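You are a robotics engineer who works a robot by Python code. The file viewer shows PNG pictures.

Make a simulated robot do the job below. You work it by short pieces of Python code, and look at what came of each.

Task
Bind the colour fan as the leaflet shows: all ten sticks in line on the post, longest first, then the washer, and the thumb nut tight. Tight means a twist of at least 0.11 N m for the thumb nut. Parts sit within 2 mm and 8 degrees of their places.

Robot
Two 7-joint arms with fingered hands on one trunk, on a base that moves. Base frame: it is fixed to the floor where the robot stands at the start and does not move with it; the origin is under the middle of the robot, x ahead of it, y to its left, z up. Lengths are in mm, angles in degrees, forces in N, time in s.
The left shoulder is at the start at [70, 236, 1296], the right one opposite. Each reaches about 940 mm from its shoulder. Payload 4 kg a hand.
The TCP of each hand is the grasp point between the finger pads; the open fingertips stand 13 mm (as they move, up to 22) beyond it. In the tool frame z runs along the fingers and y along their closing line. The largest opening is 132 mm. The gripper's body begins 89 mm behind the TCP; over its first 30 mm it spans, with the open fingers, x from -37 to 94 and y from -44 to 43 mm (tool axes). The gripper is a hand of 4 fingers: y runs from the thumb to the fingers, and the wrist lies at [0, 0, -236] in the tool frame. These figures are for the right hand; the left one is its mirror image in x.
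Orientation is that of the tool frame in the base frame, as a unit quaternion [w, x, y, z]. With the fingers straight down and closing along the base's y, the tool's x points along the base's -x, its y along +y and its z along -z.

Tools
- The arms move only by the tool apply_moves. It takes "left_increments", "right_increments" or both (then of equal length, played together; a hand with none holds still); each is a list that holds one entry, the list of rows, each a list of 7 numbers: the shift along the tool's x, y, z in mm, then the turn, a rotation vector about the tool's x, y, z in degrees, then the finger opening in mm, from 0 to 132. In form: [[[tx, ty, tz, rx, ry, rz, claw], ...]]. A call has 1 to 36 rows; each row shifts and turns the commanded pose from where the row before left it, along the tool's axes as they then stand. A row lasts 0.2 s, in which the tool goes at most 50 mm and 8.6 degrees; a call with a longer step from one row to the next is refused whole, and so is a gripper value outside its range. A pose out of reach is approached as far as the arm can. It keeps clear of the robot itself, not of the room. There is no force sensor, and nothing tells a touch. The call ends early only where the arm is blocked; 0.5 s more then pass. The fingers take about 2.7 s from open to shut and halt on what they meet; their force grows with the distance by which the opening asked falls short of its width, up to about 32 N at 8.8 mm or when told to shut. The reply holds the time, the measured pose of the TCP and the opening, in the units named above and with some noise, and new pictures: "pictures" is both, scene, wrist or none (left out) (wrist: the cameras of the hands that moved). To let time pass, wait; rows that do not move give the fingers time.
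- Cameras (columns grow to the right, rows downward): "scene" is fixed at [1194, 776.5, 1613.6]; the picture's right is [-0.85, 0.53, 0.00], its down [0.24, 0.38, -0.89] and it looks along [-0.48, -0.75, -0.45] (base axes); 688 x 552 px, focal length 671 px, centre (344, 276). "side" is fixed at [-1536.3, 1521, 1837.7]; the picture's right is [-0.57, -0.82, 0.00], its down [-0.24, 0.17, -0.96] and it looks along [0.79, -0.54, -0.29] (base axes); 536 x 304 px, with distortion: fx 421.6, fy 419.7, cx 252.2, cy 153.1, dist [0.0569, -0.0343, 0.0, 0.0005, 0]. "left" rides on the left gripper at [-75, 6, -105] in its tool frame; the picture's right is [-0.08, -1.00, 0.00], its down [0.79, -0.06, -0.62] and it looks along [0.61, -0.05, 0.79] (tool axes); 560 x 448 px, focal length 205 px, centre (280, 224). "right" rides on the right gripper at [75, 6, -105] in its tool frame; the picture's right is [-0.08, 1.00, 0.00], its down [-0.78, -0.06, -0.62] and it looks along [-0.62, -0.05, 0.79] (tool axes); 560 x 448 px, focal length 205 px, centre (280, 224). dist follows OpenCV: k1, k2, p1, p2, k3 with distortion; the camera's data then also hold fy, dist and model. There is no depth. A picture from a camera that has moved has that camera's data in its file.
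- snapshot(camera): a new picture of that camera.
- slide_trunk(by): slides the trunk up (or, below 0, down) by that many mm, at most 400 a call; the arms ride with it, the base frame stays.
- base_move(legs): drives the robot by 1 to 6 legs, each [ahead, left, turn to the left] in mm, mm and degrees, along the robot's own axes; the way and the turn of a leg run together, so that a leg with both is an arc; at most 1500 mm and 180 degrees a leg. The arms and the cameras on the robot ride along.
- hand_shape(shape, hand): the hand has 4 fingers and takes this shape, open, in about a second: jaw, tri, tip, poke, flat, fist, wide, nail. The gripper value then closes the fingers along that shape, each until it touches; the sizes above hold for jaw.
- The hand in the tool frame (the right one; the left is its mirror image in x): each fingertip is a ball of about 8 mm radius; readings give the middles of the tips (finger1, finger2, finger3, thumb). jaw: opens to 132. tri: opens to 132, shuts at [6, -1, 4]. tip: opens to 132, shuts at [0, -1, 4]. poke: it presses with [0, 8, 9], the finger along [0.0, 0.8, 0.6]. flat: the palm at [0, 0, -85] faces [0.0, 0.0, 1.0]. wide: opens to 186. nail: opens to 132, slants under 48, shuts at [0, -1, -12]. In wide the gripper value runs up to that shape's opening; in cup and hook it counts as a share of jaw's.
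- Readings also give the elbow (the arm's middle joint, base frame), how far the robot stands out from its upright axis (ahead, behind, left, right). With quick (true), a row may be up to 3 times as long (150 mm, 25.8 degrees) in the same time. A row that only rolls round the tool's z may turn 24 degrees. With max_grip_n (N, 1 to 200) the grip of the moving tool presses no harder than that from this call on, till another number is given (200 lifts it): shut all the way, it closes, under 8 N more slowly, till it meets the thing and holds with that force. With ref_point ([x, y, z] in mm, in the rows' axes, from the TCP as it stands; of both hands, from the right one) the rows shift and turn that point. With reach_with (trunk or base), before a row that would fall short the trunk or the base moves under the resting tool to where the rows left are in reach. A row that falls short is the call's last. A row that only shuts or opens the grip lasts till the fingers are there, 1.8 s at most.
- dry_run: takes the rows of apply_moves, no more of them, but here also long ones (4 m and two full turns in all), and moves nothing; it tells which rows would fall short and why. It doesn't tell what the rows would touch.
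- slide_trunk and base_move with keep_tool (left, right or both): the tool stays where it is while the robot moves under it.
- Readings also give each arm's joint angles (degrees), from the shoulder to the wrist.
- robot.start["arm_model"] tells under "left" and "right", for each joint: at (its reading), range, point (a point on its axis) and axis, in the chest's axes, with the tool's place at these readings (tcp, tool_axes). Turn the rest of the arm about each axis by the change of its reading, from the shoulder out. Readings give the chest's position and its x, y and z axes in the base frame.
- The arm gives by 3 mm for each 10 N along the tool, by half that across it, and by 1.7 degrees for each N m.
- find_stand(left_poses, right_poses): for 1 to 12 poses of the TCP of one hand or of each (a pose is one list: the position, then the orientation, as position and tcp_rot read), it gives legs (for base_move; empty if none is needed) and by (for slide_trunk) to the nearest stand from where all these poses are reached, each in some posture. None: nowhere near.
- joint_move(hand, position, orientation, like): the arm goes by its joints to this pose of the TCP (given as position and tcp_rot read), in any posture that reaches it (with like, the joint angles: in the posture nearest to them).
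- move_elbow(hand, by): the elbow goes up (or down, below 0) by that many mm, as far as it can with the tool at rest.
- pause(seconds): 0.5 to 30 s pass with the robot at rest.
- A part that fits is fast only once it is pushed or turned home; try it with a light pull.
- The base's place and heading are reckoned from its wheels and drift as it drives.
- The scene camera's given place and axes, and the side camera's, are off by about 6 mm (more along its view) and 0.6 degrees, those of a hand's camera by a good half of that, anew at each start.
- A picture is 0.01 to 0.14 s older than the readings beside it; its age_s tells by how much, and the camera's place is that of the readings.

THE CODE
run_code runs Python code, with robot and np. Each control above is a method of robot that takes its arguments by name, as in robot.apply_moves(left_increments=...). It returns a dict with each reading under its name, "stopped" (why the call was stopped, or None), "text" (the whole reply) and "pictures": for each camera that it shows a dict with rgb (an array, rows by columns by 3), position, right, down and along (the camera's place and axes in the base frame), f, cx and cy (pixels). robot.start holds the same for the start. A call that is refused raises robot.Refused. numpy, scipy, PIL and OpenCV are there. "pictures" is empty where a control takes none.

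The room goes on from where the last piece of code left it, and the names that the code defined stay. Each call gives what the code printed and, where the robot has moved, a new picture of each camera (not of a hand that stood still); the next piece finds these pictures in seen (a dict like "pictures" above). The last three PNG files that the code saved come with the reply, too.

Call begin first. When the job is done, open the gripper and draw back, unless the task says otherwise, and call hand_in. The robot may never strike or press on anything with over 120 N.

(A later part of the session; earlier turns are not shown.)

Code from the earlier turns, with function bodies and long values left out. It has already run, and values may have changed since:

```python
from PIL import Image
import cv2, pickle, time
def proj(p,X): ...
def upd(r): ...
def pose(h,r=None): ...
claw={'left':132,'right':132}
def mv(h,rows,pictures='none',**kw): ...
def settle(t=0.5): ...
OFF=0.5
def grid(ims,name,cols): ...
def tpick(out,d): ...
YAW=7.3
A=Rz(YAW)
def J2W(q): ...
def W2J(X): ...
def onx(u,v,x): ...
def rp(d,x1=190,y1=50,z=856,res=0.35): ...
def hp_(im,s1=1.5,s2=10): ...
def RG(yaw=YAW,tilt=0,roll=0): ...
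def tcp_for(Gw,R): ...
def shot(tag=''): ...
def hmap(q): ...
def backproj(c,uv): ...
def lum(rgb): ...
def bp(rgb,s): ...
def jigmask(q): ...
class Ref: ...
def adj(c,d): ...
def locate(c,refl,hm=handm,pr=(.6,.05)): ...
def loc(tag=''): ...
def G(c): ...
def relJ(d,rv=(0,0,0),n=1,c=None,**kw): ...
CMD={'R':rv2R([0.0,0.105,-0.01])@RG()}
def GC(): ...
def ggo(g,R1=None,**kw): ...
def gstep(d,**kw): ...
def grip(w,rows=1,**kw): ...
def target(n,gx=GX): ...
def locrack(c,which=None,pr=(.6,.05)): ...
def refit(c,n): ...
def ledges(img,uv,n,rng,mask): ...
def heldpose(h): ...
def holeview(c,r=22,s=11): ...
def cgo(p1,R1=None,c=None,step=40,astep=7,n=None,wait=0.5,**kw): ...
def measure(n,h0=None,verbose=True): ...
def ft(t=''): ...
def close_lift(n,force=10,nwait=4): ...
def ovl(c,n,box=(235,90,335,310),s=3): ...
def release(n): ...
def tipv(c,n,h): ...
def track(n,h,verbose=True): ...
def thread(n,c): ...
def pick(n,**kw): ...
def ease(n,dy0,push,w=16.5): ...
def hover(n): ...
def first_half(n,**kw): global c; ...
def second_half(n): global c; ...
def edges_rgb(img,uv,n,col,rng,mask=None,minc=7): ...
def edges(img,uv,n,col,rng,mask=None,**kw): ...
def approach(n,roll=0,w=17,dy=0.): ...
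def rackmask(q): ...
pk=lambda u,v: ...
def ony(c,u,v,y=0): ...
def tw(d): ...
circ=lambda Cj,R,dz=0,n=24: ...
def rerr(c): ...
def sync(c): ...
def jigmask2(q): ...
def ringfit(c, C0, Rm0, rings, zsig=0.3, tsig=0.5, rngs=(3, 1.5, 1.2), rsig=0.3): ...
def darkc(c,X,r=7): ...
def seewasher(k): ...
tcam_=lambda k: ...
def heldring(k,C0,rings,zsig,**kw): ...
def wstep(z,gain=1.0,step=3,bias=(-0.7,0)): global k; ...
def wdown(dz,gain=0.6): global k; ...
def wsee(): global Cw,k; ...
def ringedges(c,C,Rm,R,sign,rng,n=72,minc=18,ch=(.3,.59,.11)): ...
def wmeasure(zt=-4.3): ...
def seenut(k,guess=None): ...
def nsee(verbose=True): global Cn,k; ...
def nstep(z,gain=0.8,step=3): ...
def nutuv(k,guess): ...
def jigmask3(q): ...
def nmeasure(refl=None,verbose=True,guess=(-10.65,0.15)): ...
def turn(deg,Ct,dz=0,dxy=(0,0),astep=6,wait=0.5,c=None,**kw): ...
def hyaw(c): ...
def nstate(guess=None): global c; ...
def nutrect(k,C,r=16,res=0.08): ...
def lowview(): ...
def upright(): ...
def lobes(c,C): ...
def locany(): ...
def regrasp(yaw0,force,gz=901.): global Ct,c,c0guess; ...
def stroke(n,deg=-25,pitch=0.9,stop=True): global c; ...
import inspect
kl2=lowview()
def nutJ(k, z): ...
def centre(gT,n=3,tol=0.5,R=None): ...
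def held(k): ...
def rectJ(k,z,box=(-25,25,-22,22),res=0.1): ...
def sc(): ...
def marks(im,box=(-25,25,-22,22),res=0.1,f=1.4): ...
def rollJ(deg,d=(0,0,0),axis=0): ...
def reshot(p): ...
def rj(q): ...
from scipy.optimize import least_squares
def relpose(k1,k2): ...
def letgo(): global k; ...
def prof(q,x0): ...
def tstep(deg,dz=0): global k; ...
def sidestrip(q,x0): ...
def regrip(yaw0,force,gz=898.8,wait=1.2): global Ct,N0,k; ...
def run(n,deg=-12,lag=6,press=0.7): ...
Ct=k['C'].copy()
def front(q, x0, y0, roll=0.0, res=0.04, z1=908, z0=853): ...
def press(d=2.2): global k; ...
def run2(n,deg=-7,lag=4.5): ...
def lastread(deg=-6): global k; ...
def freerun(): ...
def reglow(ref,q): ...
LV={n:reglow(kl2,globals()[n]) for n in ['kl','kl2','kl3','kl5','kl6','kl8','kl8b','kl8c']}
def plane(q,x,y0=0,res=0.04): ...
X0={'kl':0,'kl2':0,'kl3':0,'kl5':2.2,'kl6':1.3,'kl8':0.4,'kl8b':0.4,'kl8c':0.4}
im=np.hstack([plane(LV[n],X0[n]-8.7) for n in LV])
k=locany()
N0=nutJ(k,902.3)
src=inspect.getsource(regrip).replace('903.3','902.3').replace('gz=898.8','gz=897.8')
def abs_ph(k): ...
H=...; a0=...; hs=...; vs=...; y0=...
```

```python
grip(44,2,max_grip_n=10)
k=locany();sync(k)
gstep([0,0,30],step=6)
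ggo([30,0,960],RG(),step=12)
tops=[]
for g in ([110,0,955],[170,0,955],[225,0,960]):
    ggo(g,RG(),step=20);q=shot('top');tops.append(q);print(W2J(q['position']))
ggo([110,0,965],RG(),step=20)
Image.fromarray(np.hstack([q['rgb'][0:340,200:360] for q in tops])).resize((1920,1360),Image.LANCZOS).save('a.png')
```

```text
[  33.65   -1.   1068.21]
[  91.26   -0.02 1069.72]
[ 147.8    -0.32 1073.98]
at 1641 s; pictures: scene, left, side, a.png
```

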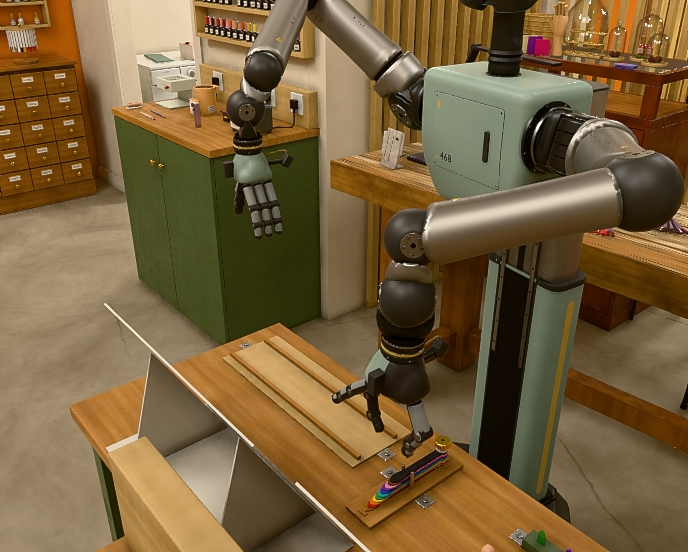

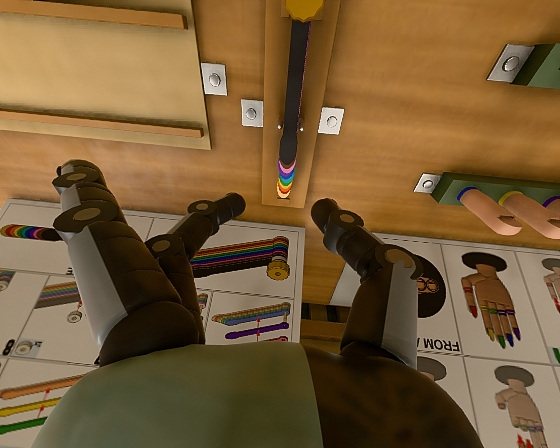

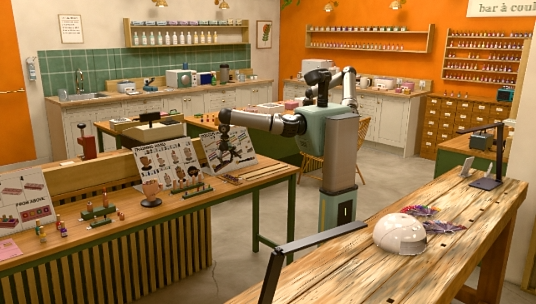

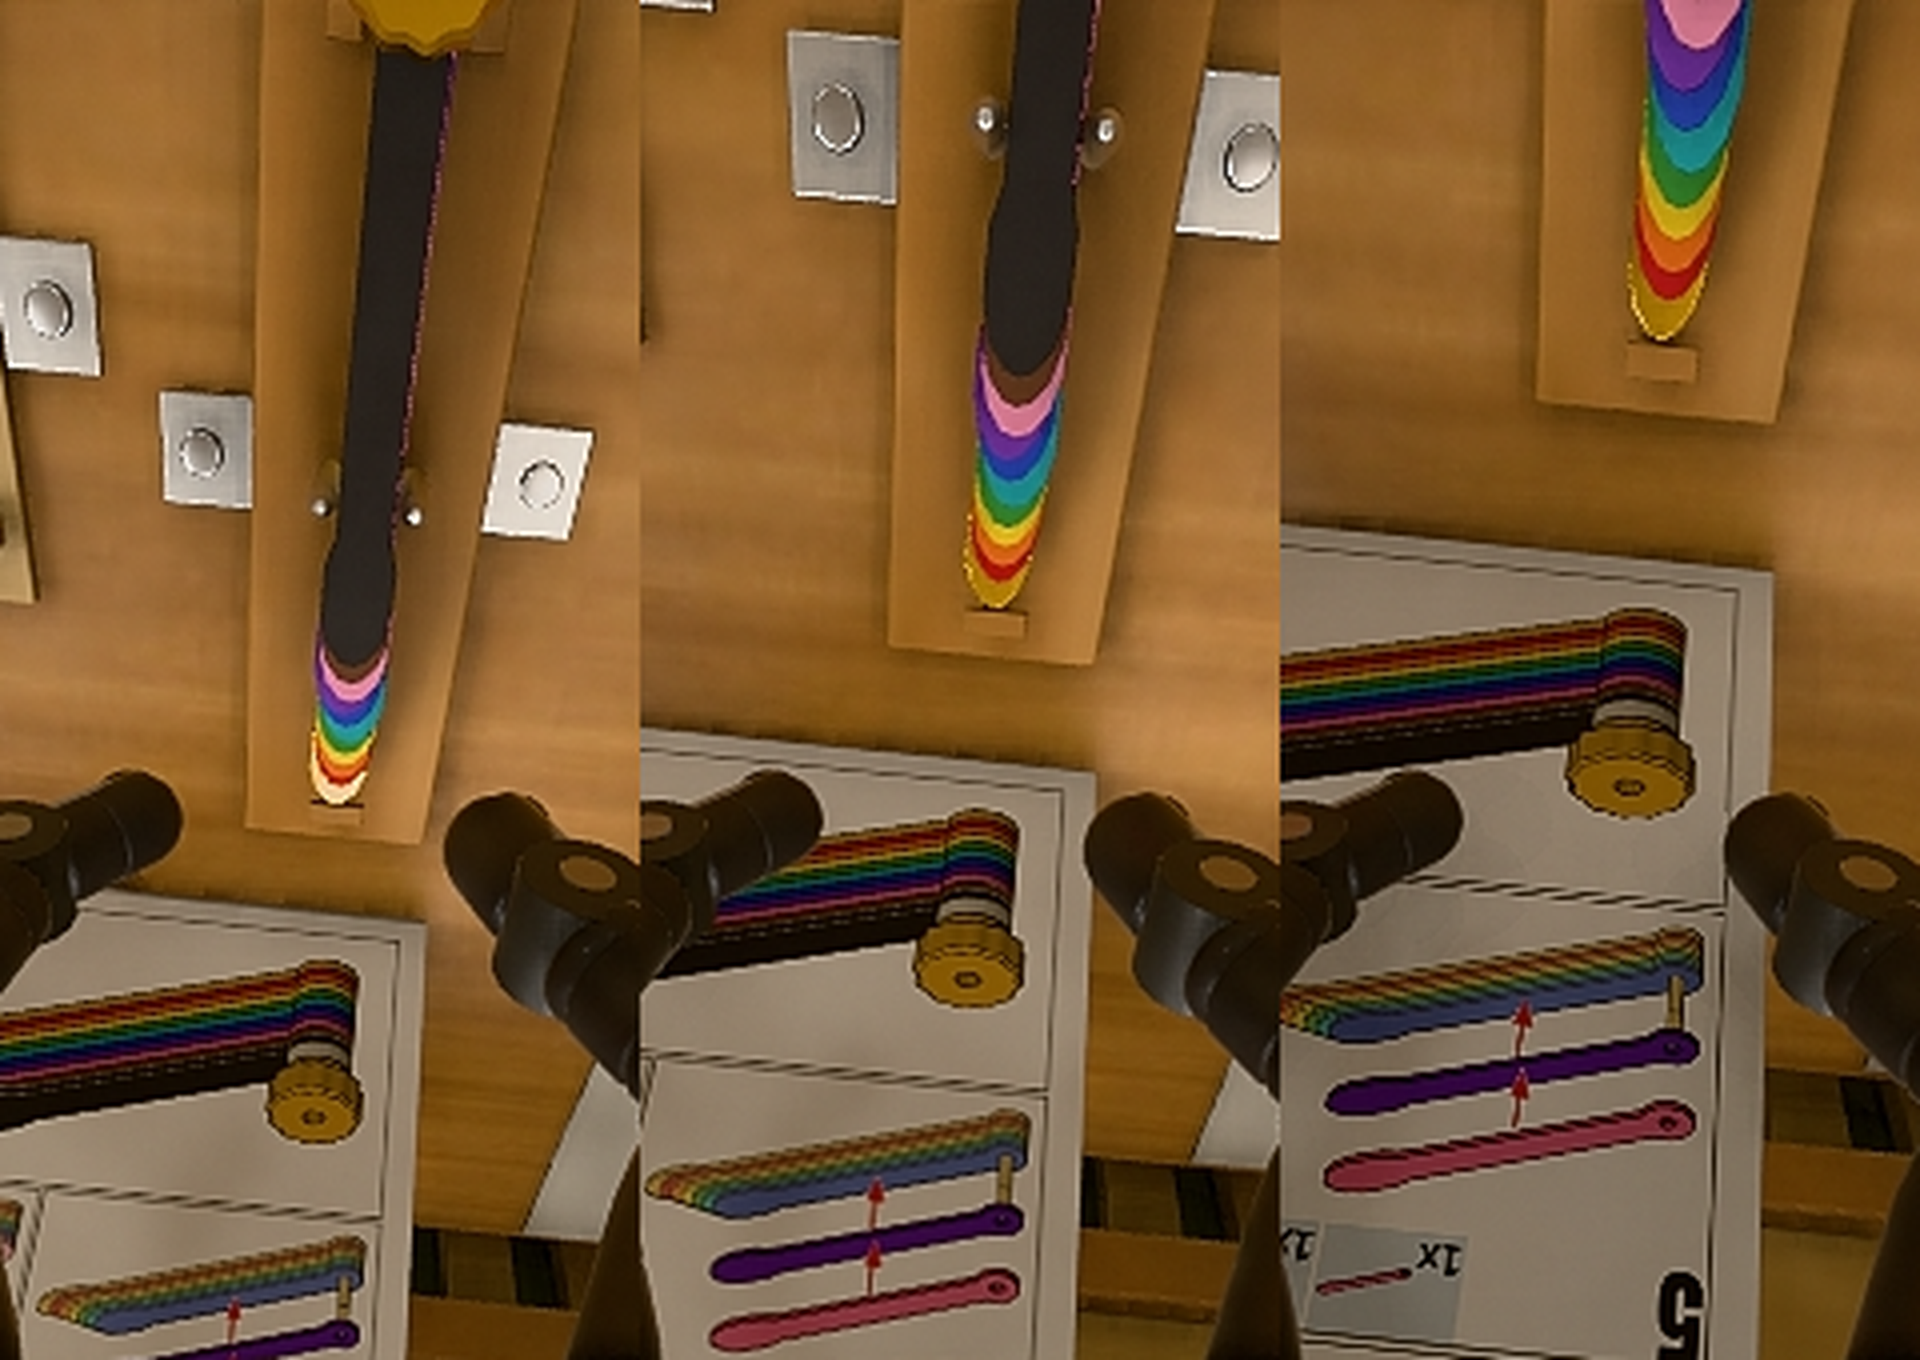

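```python
ggo([20,0,945],RG(),step=15);k=locany();sync(k)
ggo([-1,0.8,920],RG(YAW+22),step=10);k=locany();sync(k)
N0=nutJ(k,902.3);print(N0,k['lob'],hyaw(k));ggo([N0[0]-1,N0[1],901],RG(YAW+22),step=4)
def regrip2(yaw0,force,off=1.3,gz=897.8):
    global k,Ct,N0
    grip(38,2,max_grip_n=10)
    k=locany();sync(k)
    x=CMD['R'][:,0]@A;da=yaw0-np.degrees(np.arctan2(x[1],x[0]))
    gstep([0,0,2],step=3);turn(da,np.array([0,0,0.]),astep=8)
    k=locany();N0=nutJ(k,902.3)
    xv=CMD['R'][:,0]@A;yv=CMD['R'][:,1]@A
    k=centre([*(N0[:2]-0.9*yv[:2]-off*xv[:2]),gz],n=4,tol=0.45)
    N0=nutJ(k,902.3);print(G(k),N0,k['C'],k['lob'][0],hyaw(k))
    grip(31,1,max_grip_n=force)
    mv('left',[[0,0,0,0,0,0,0]]*2,max_grip_n=force);settle(1.2);ft('gripped')
    k=locany();nutJ(k,902.3);Ct=k['C'].copy();k=held(k)
def run3(n,deg=-6):
    cx=k['C'][0]
    for i in range(n):
        tstep(deg)
        if k['C'][0]<cx-1.3 or not 8<k['lob'][0]<23.5:print('slips');break
NT=np.array([1.1,0.8])
a0=abs_ph(k);y0=(a0-13)%30;y0=y0 if y0>5 else y0+30;print('---',a0,y0)
regrip2(round(y0),200);press(1.4);run3(6)
ka,kb_=letgo();print('abs',a0,'->',abs_ph(k))
grid([rj(ka),rj(k)],'b.png',2)
```

```text
[ -0.05   0.76 902.3 ] (np.float64(13.535370086113405), np.float64(0.3360860987470097)) 21.980648086640006
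--- 5.516018172753412 22.516018172753412
[ -1.03   1.17 897.65] [  0.05   0.65 902.3 ] [ 0.8   1.02 -0.54] 11.996705124532433 22.85943611453937
gripped 1659.5 20.9 [[-22.8, 86.0, -0.4], [1.0, 16.7, 4.6], [22.6, 81.0, 2.9], [-0.1, -16.6, 1.5]]
yaw 22.83 err -0.17 N [  0.83   0.55 902.27] C [ 1.44  1.43 -0.84] lobe 11.9 G-GC [0.43 0.12 0.09]
yaw 22.80 err -0.20 N [  1.15   0.39 902.03] C [ 1.56  1.42 -0.88] lobe 12.6 G-GC [ 0.51 -0.21  1.2 ]
yaw 17.53 err 0.53 N [  1.23   1.02 901.46] C [ 1.92  1.43 -0.84] lobe 16.1 G-GC [0.24 0.09 0.67]
yaw 11.55 err 0.55 N [  1.75   0.83 900.56] C [ 2.17  1.39 -0.88] lobe 20.3 G-GC [ 0.59 -0.03 -0.26]
yaw 5.08 err 0.08 N [ -1.57   0.17 901.46] C [-2.42  1.51 -0.89] lobe 28.1 G-GC [ 2.14 -0.05  0.63]
slips
noise (array([-0.  , -0.02,  0.01]), array([0., 0., 0.]), np.float64(0.007838423379595838), 106)
yaw 5.08 err 0.08 N [ -1.59   0.17 901.46] C [-2.44  1.5  -0.89] lobe 28.1 G-GC [ 2.14 -0.05  0.62]
yaw 5.13 err 0.13 N [  1.63   0.75 900.27] C [ 1.5   1.4  -0.88] lobe 27.3 G-GC [ 1.44  0.08 -0.55]
release (array([-0.77,  0.23, -0.94]), array([0.03, 0.16, 0.06]), np.float64(0.06438969061872513), 105)
abs 5.516018172753412 -> 2.460330516781326
at 1667 s; pictures: scene, left, side, b.png
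```

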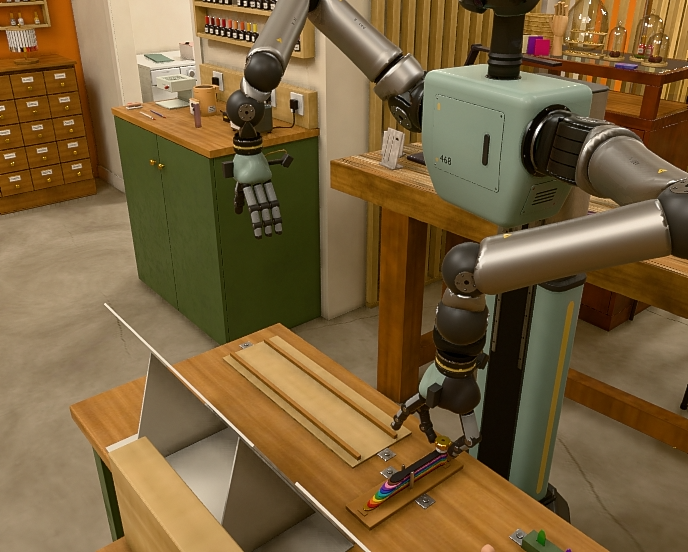

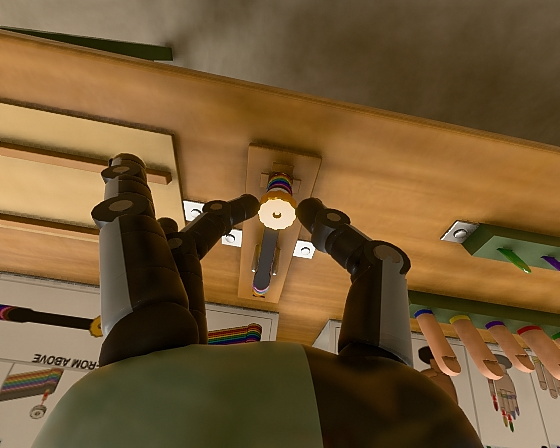

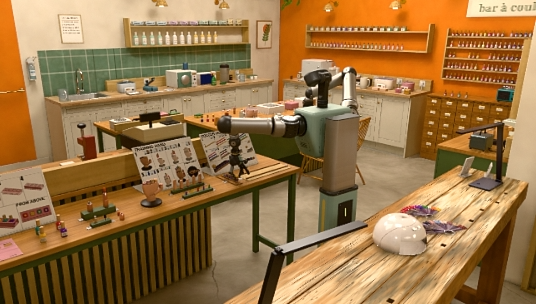

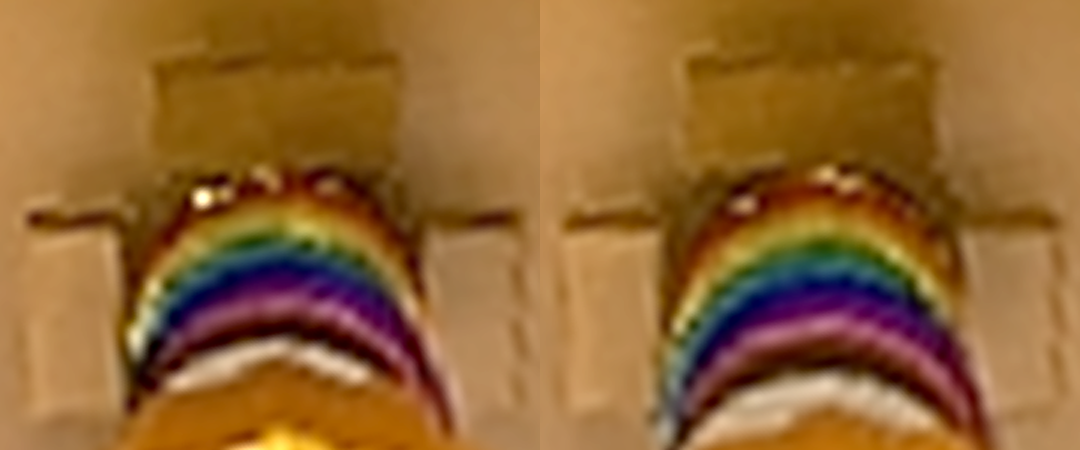

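```python
grip(44,2,max_grip_n=10)
k=locany();sync(k)
gstep([0,0,26],step=6)
ggo([5,0,935],RG(),step=10);k=locany();sync(k);print(nutJ(k,902.3))
kl9=lowview()
ggo([35,0,927],step=8);kh7=shot('low')
ggo([35,-25,927],step=8);kh8=shot('low')
ggo([62,0,935],step=10)
upright()
tops=[]
for g in ([75,0,950],[150,0,950]):
    ggo(g,RG(),step=20);q=shot('top');tops.append(q)
ggo([60,0,1000],RG(),step=25)
Image.fromarray(np.hstack([kh7['rgb'][20:200,235:355][::-1,::-1],kh8['rgb'][20:200,270:410][::-1,::-1]])).resize((1560,1080),Image.LANCZOS).save('a.png')
Image.fromarray(np.hstack([q['rgb'][0:260,230:350] for q in tops])).resize((1200,1300),Image.LANCZOS).save('b.png')
LV['kl9']=reglow(kl2,kl9);X0['kl9']=0.4
im=np.hstack([plane(LV[n],X0[n]-8.7) for n in ('kl5','kl8','kl9')])
for z in range(858,906,2):
    v=int((906-z)/0.04);cv2.line(im,(0,v),(12,v),(0,255,0),1);cv2.putText(im,str(z),(14,v+4),0,0.4,(255,255,255),1)
Image.fromarray(im).save('c.png')
```

```text
[ -0.06   1.02 902.3 ]
[-71.07  -3.48 904.47] [56.9, 72.7, -123.0, 127.5, 64.9, -47.4, -36.8] [ 0.14 -0.3   0.29]
[94.5, 64.8, -98.0, 109.5, -82.8, 2.2, 52.5] [ 0.27 -0.28  0.31] [ 1.64  1.55 -0.27]
reg [ 0.05 -0.44  0.29] [-0.06 -0.06 -0.14] 0.1 [-71.01  -3.62 904.62]
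at 1695 s; pictures: scene, left, side, a.png, b.png, c.png
```

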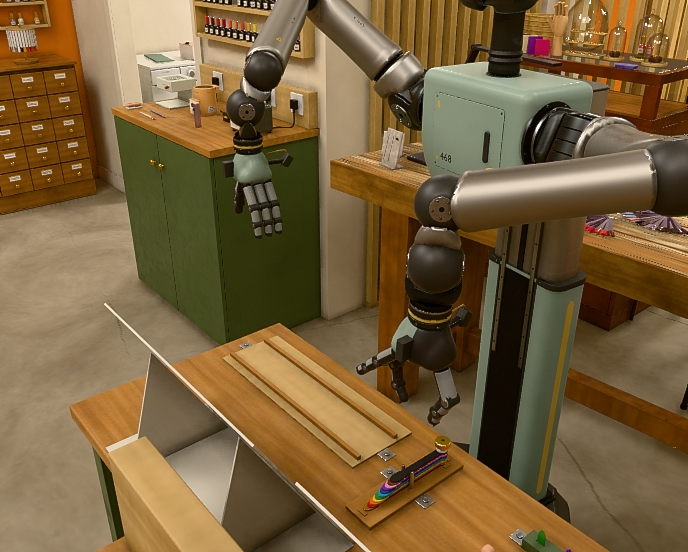

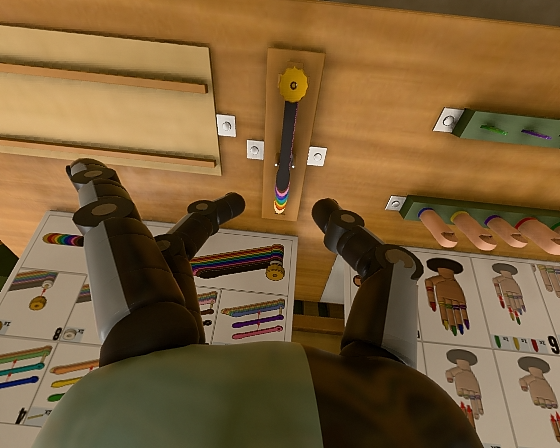

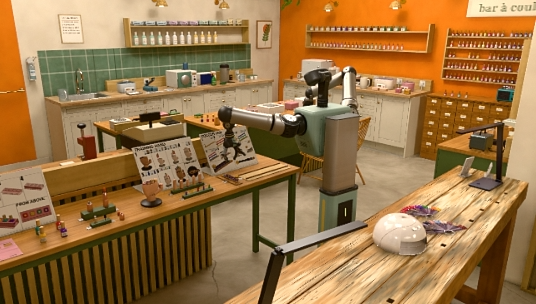

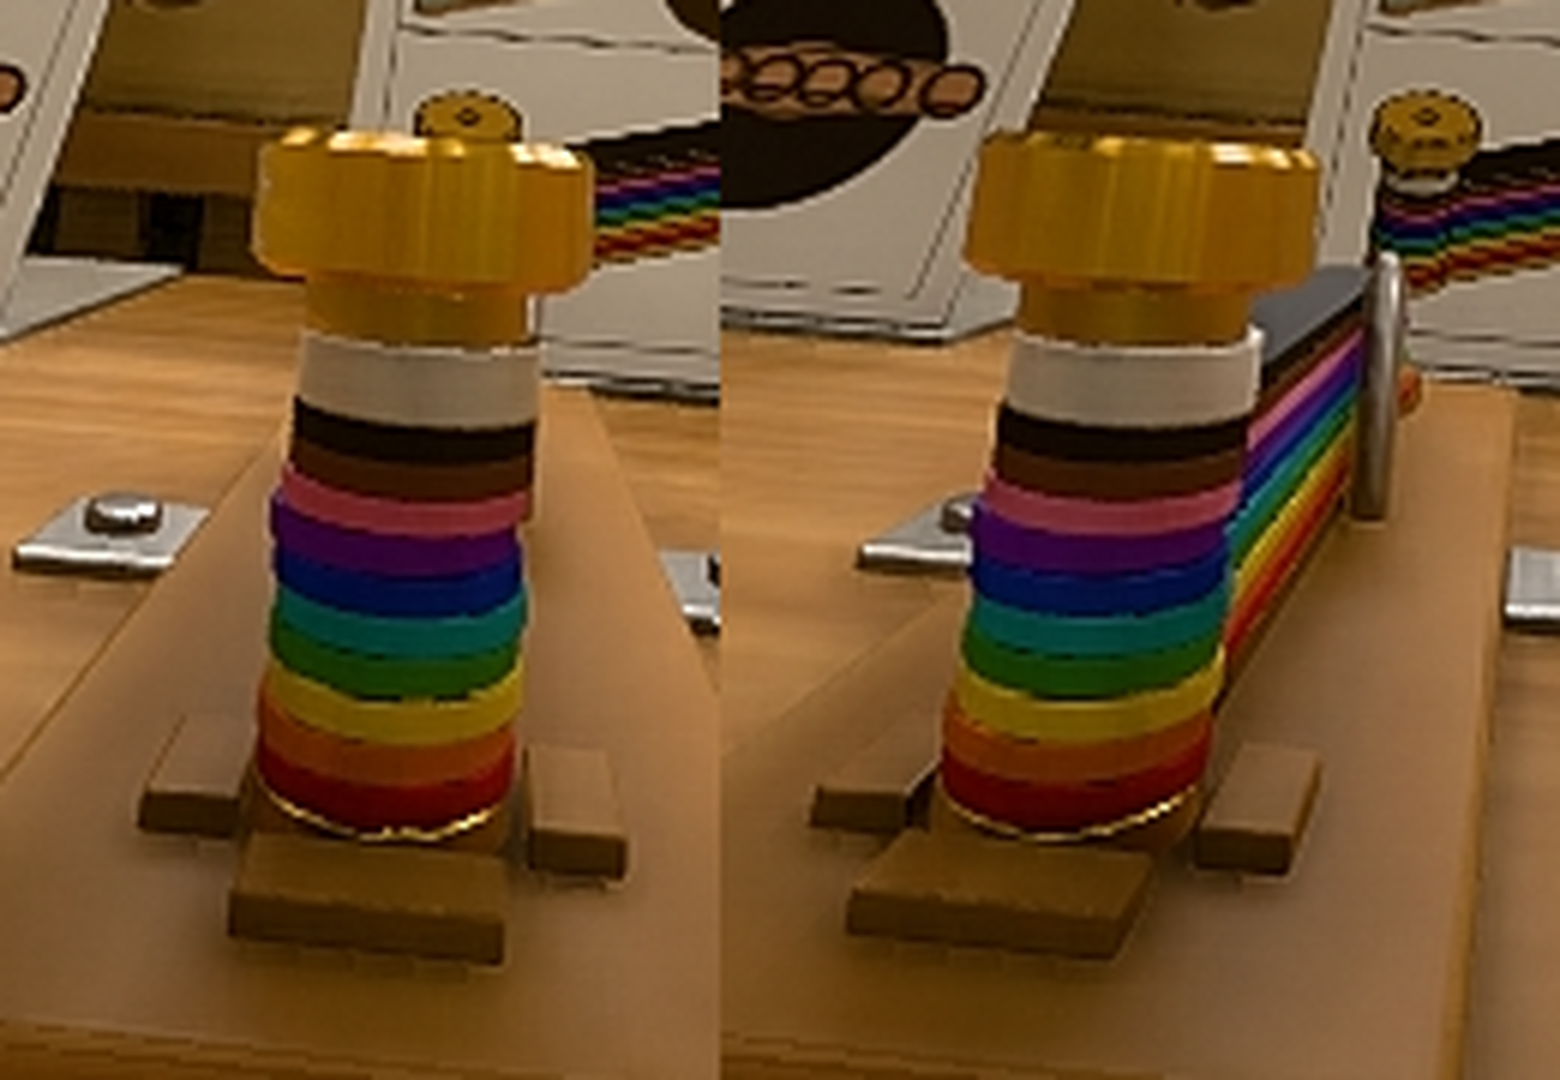

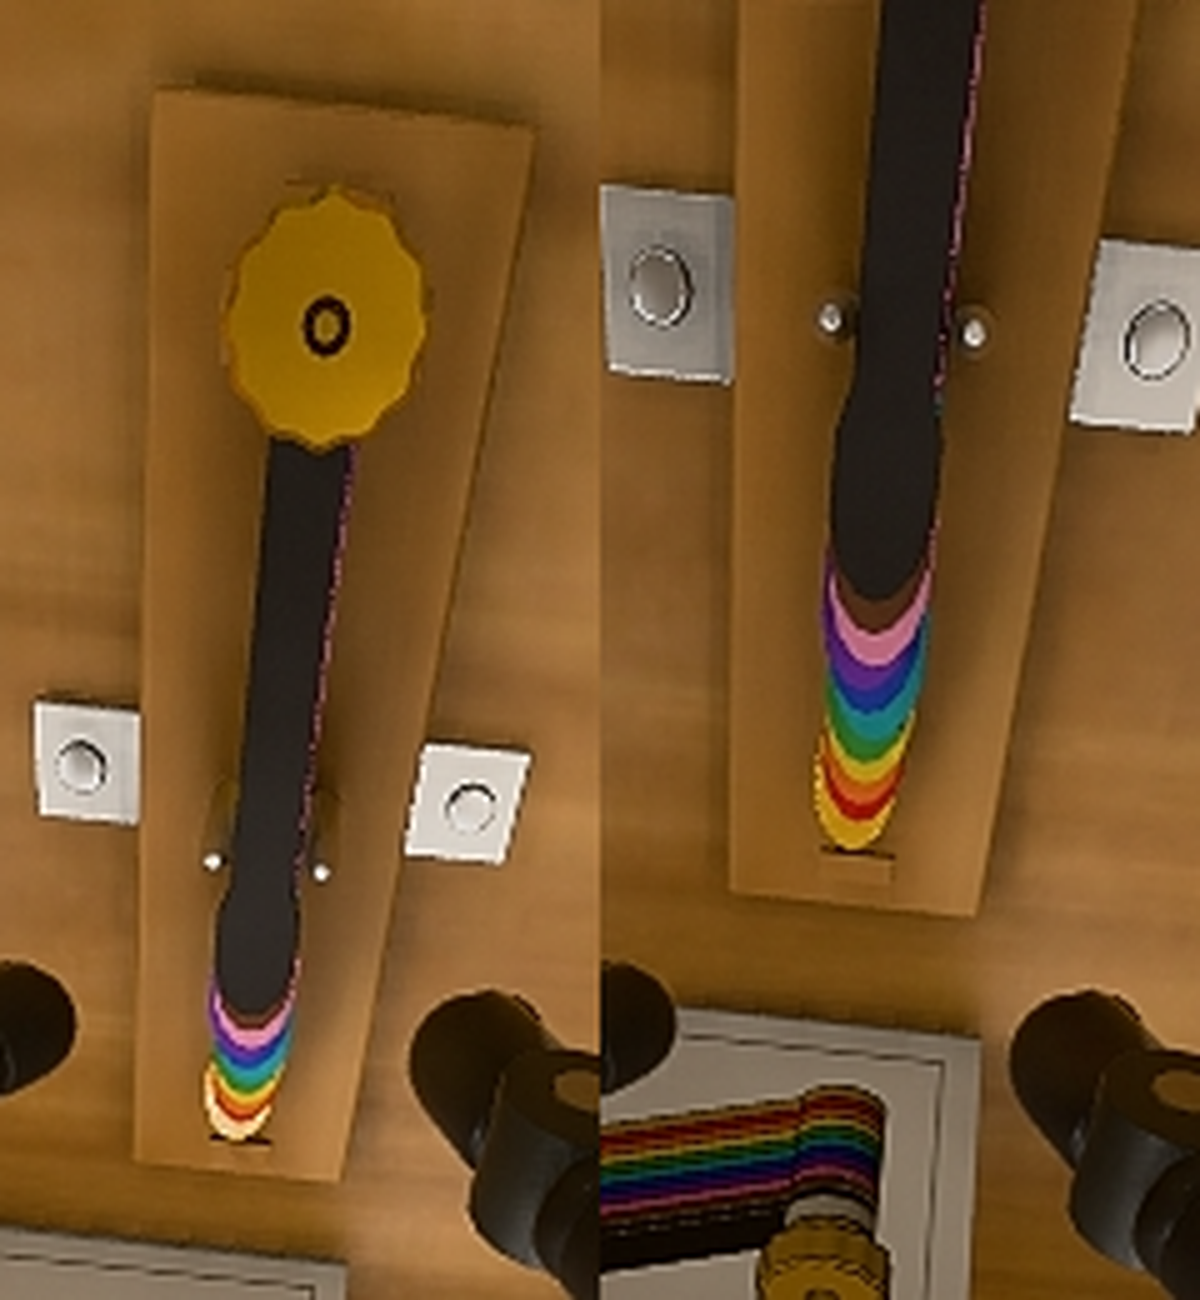

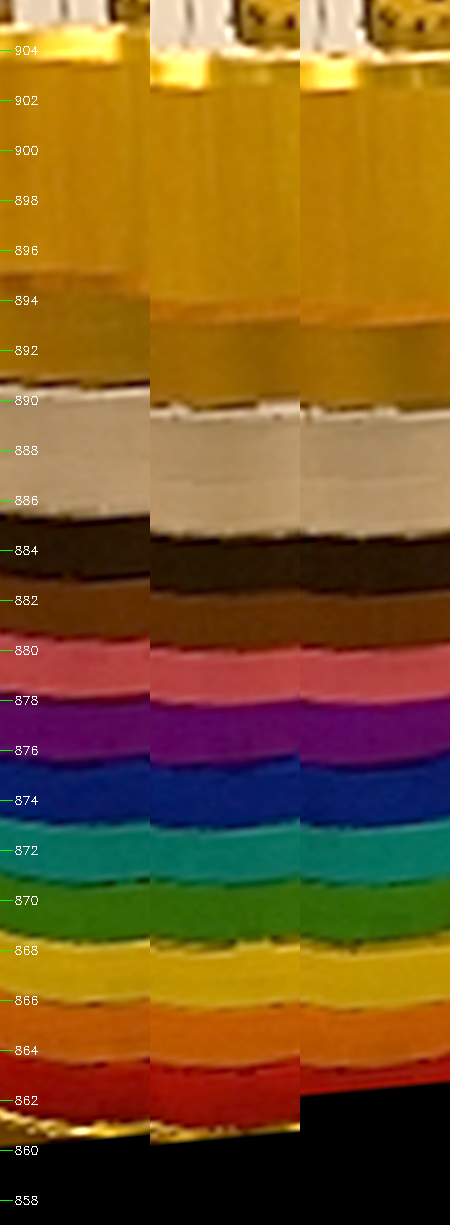

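```python
ggo([0,0,1080],RG(),step=25)
r=upd(robot.hand_shape(shape='jaw',hand='left'));claw['left']=132
mv('left',[[0,0,0,0,0,0,132]]*3);settle(3.0)
print(pose('left')[0],pose('right')[0]);ft('end')
Image.fromarray(sc()[400:552,300:520]).resize((1320,912),Image.LANCZOS).save('a.png')
```

```text
[ 623.4  157.1 1082.3] [ 651.7 -456.3 1079.8]
end 1701.3 131.3 [[-23.6, 73.8, 4.3], [0.1, 73.9, 5.2], [22.7, 74.3, 5.2], [1.0, -76.4, 4.4]]
at 1701 s; pictures: scene, left, side, a.png
```

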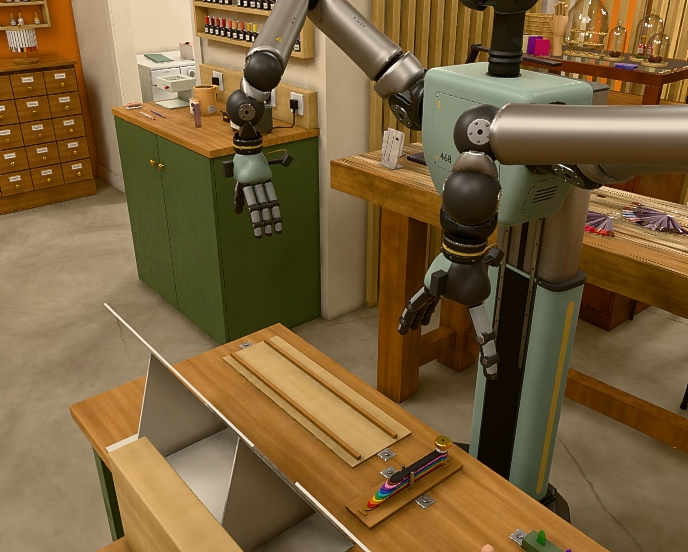

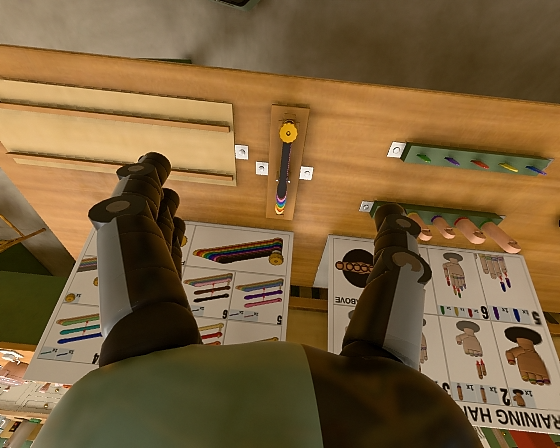

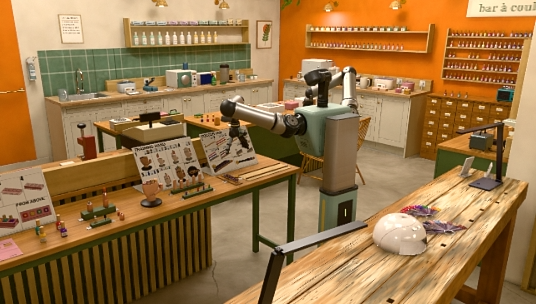

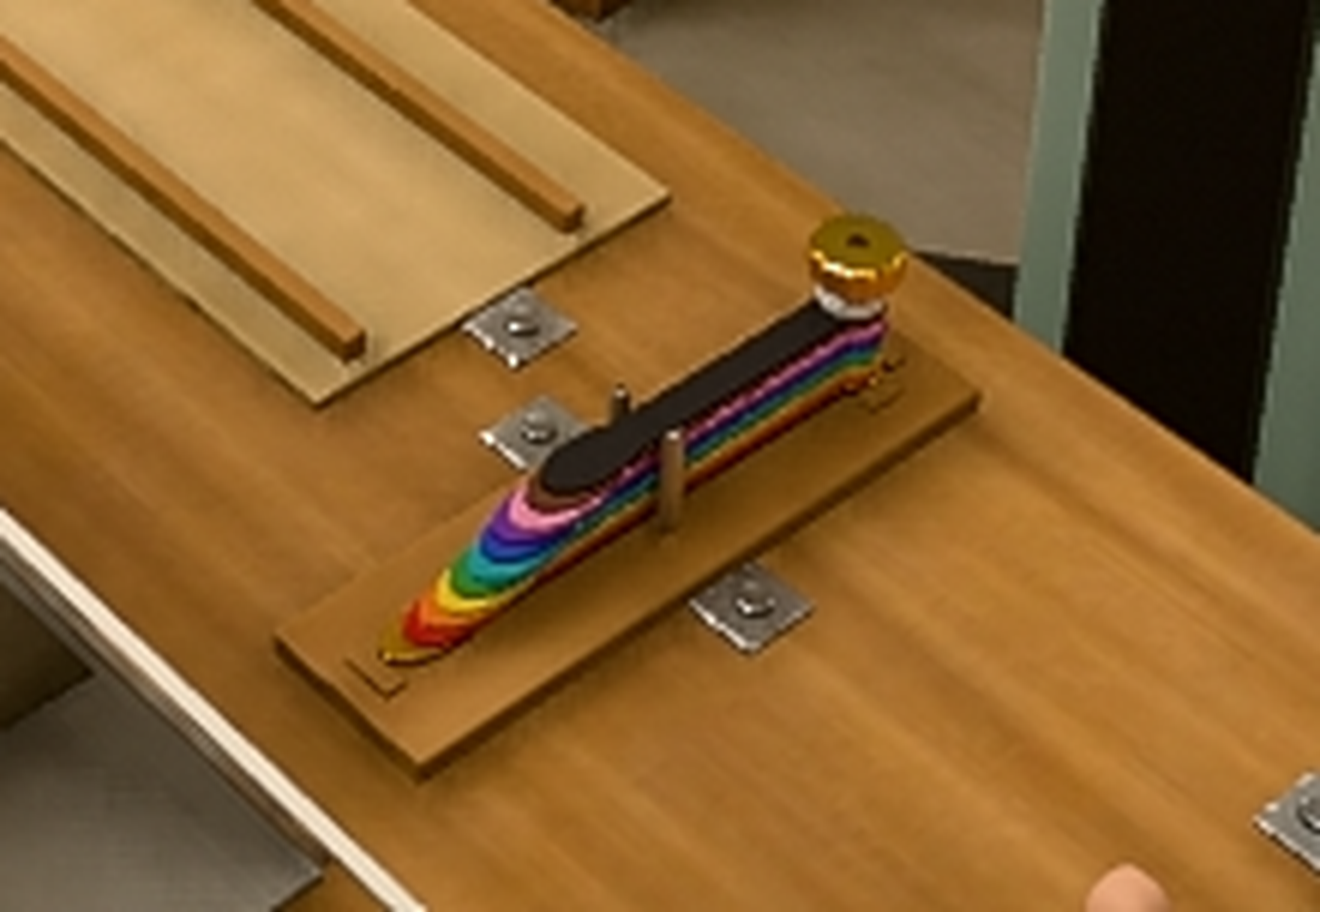

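Request:
hand_in()

```text
Handed in.
```

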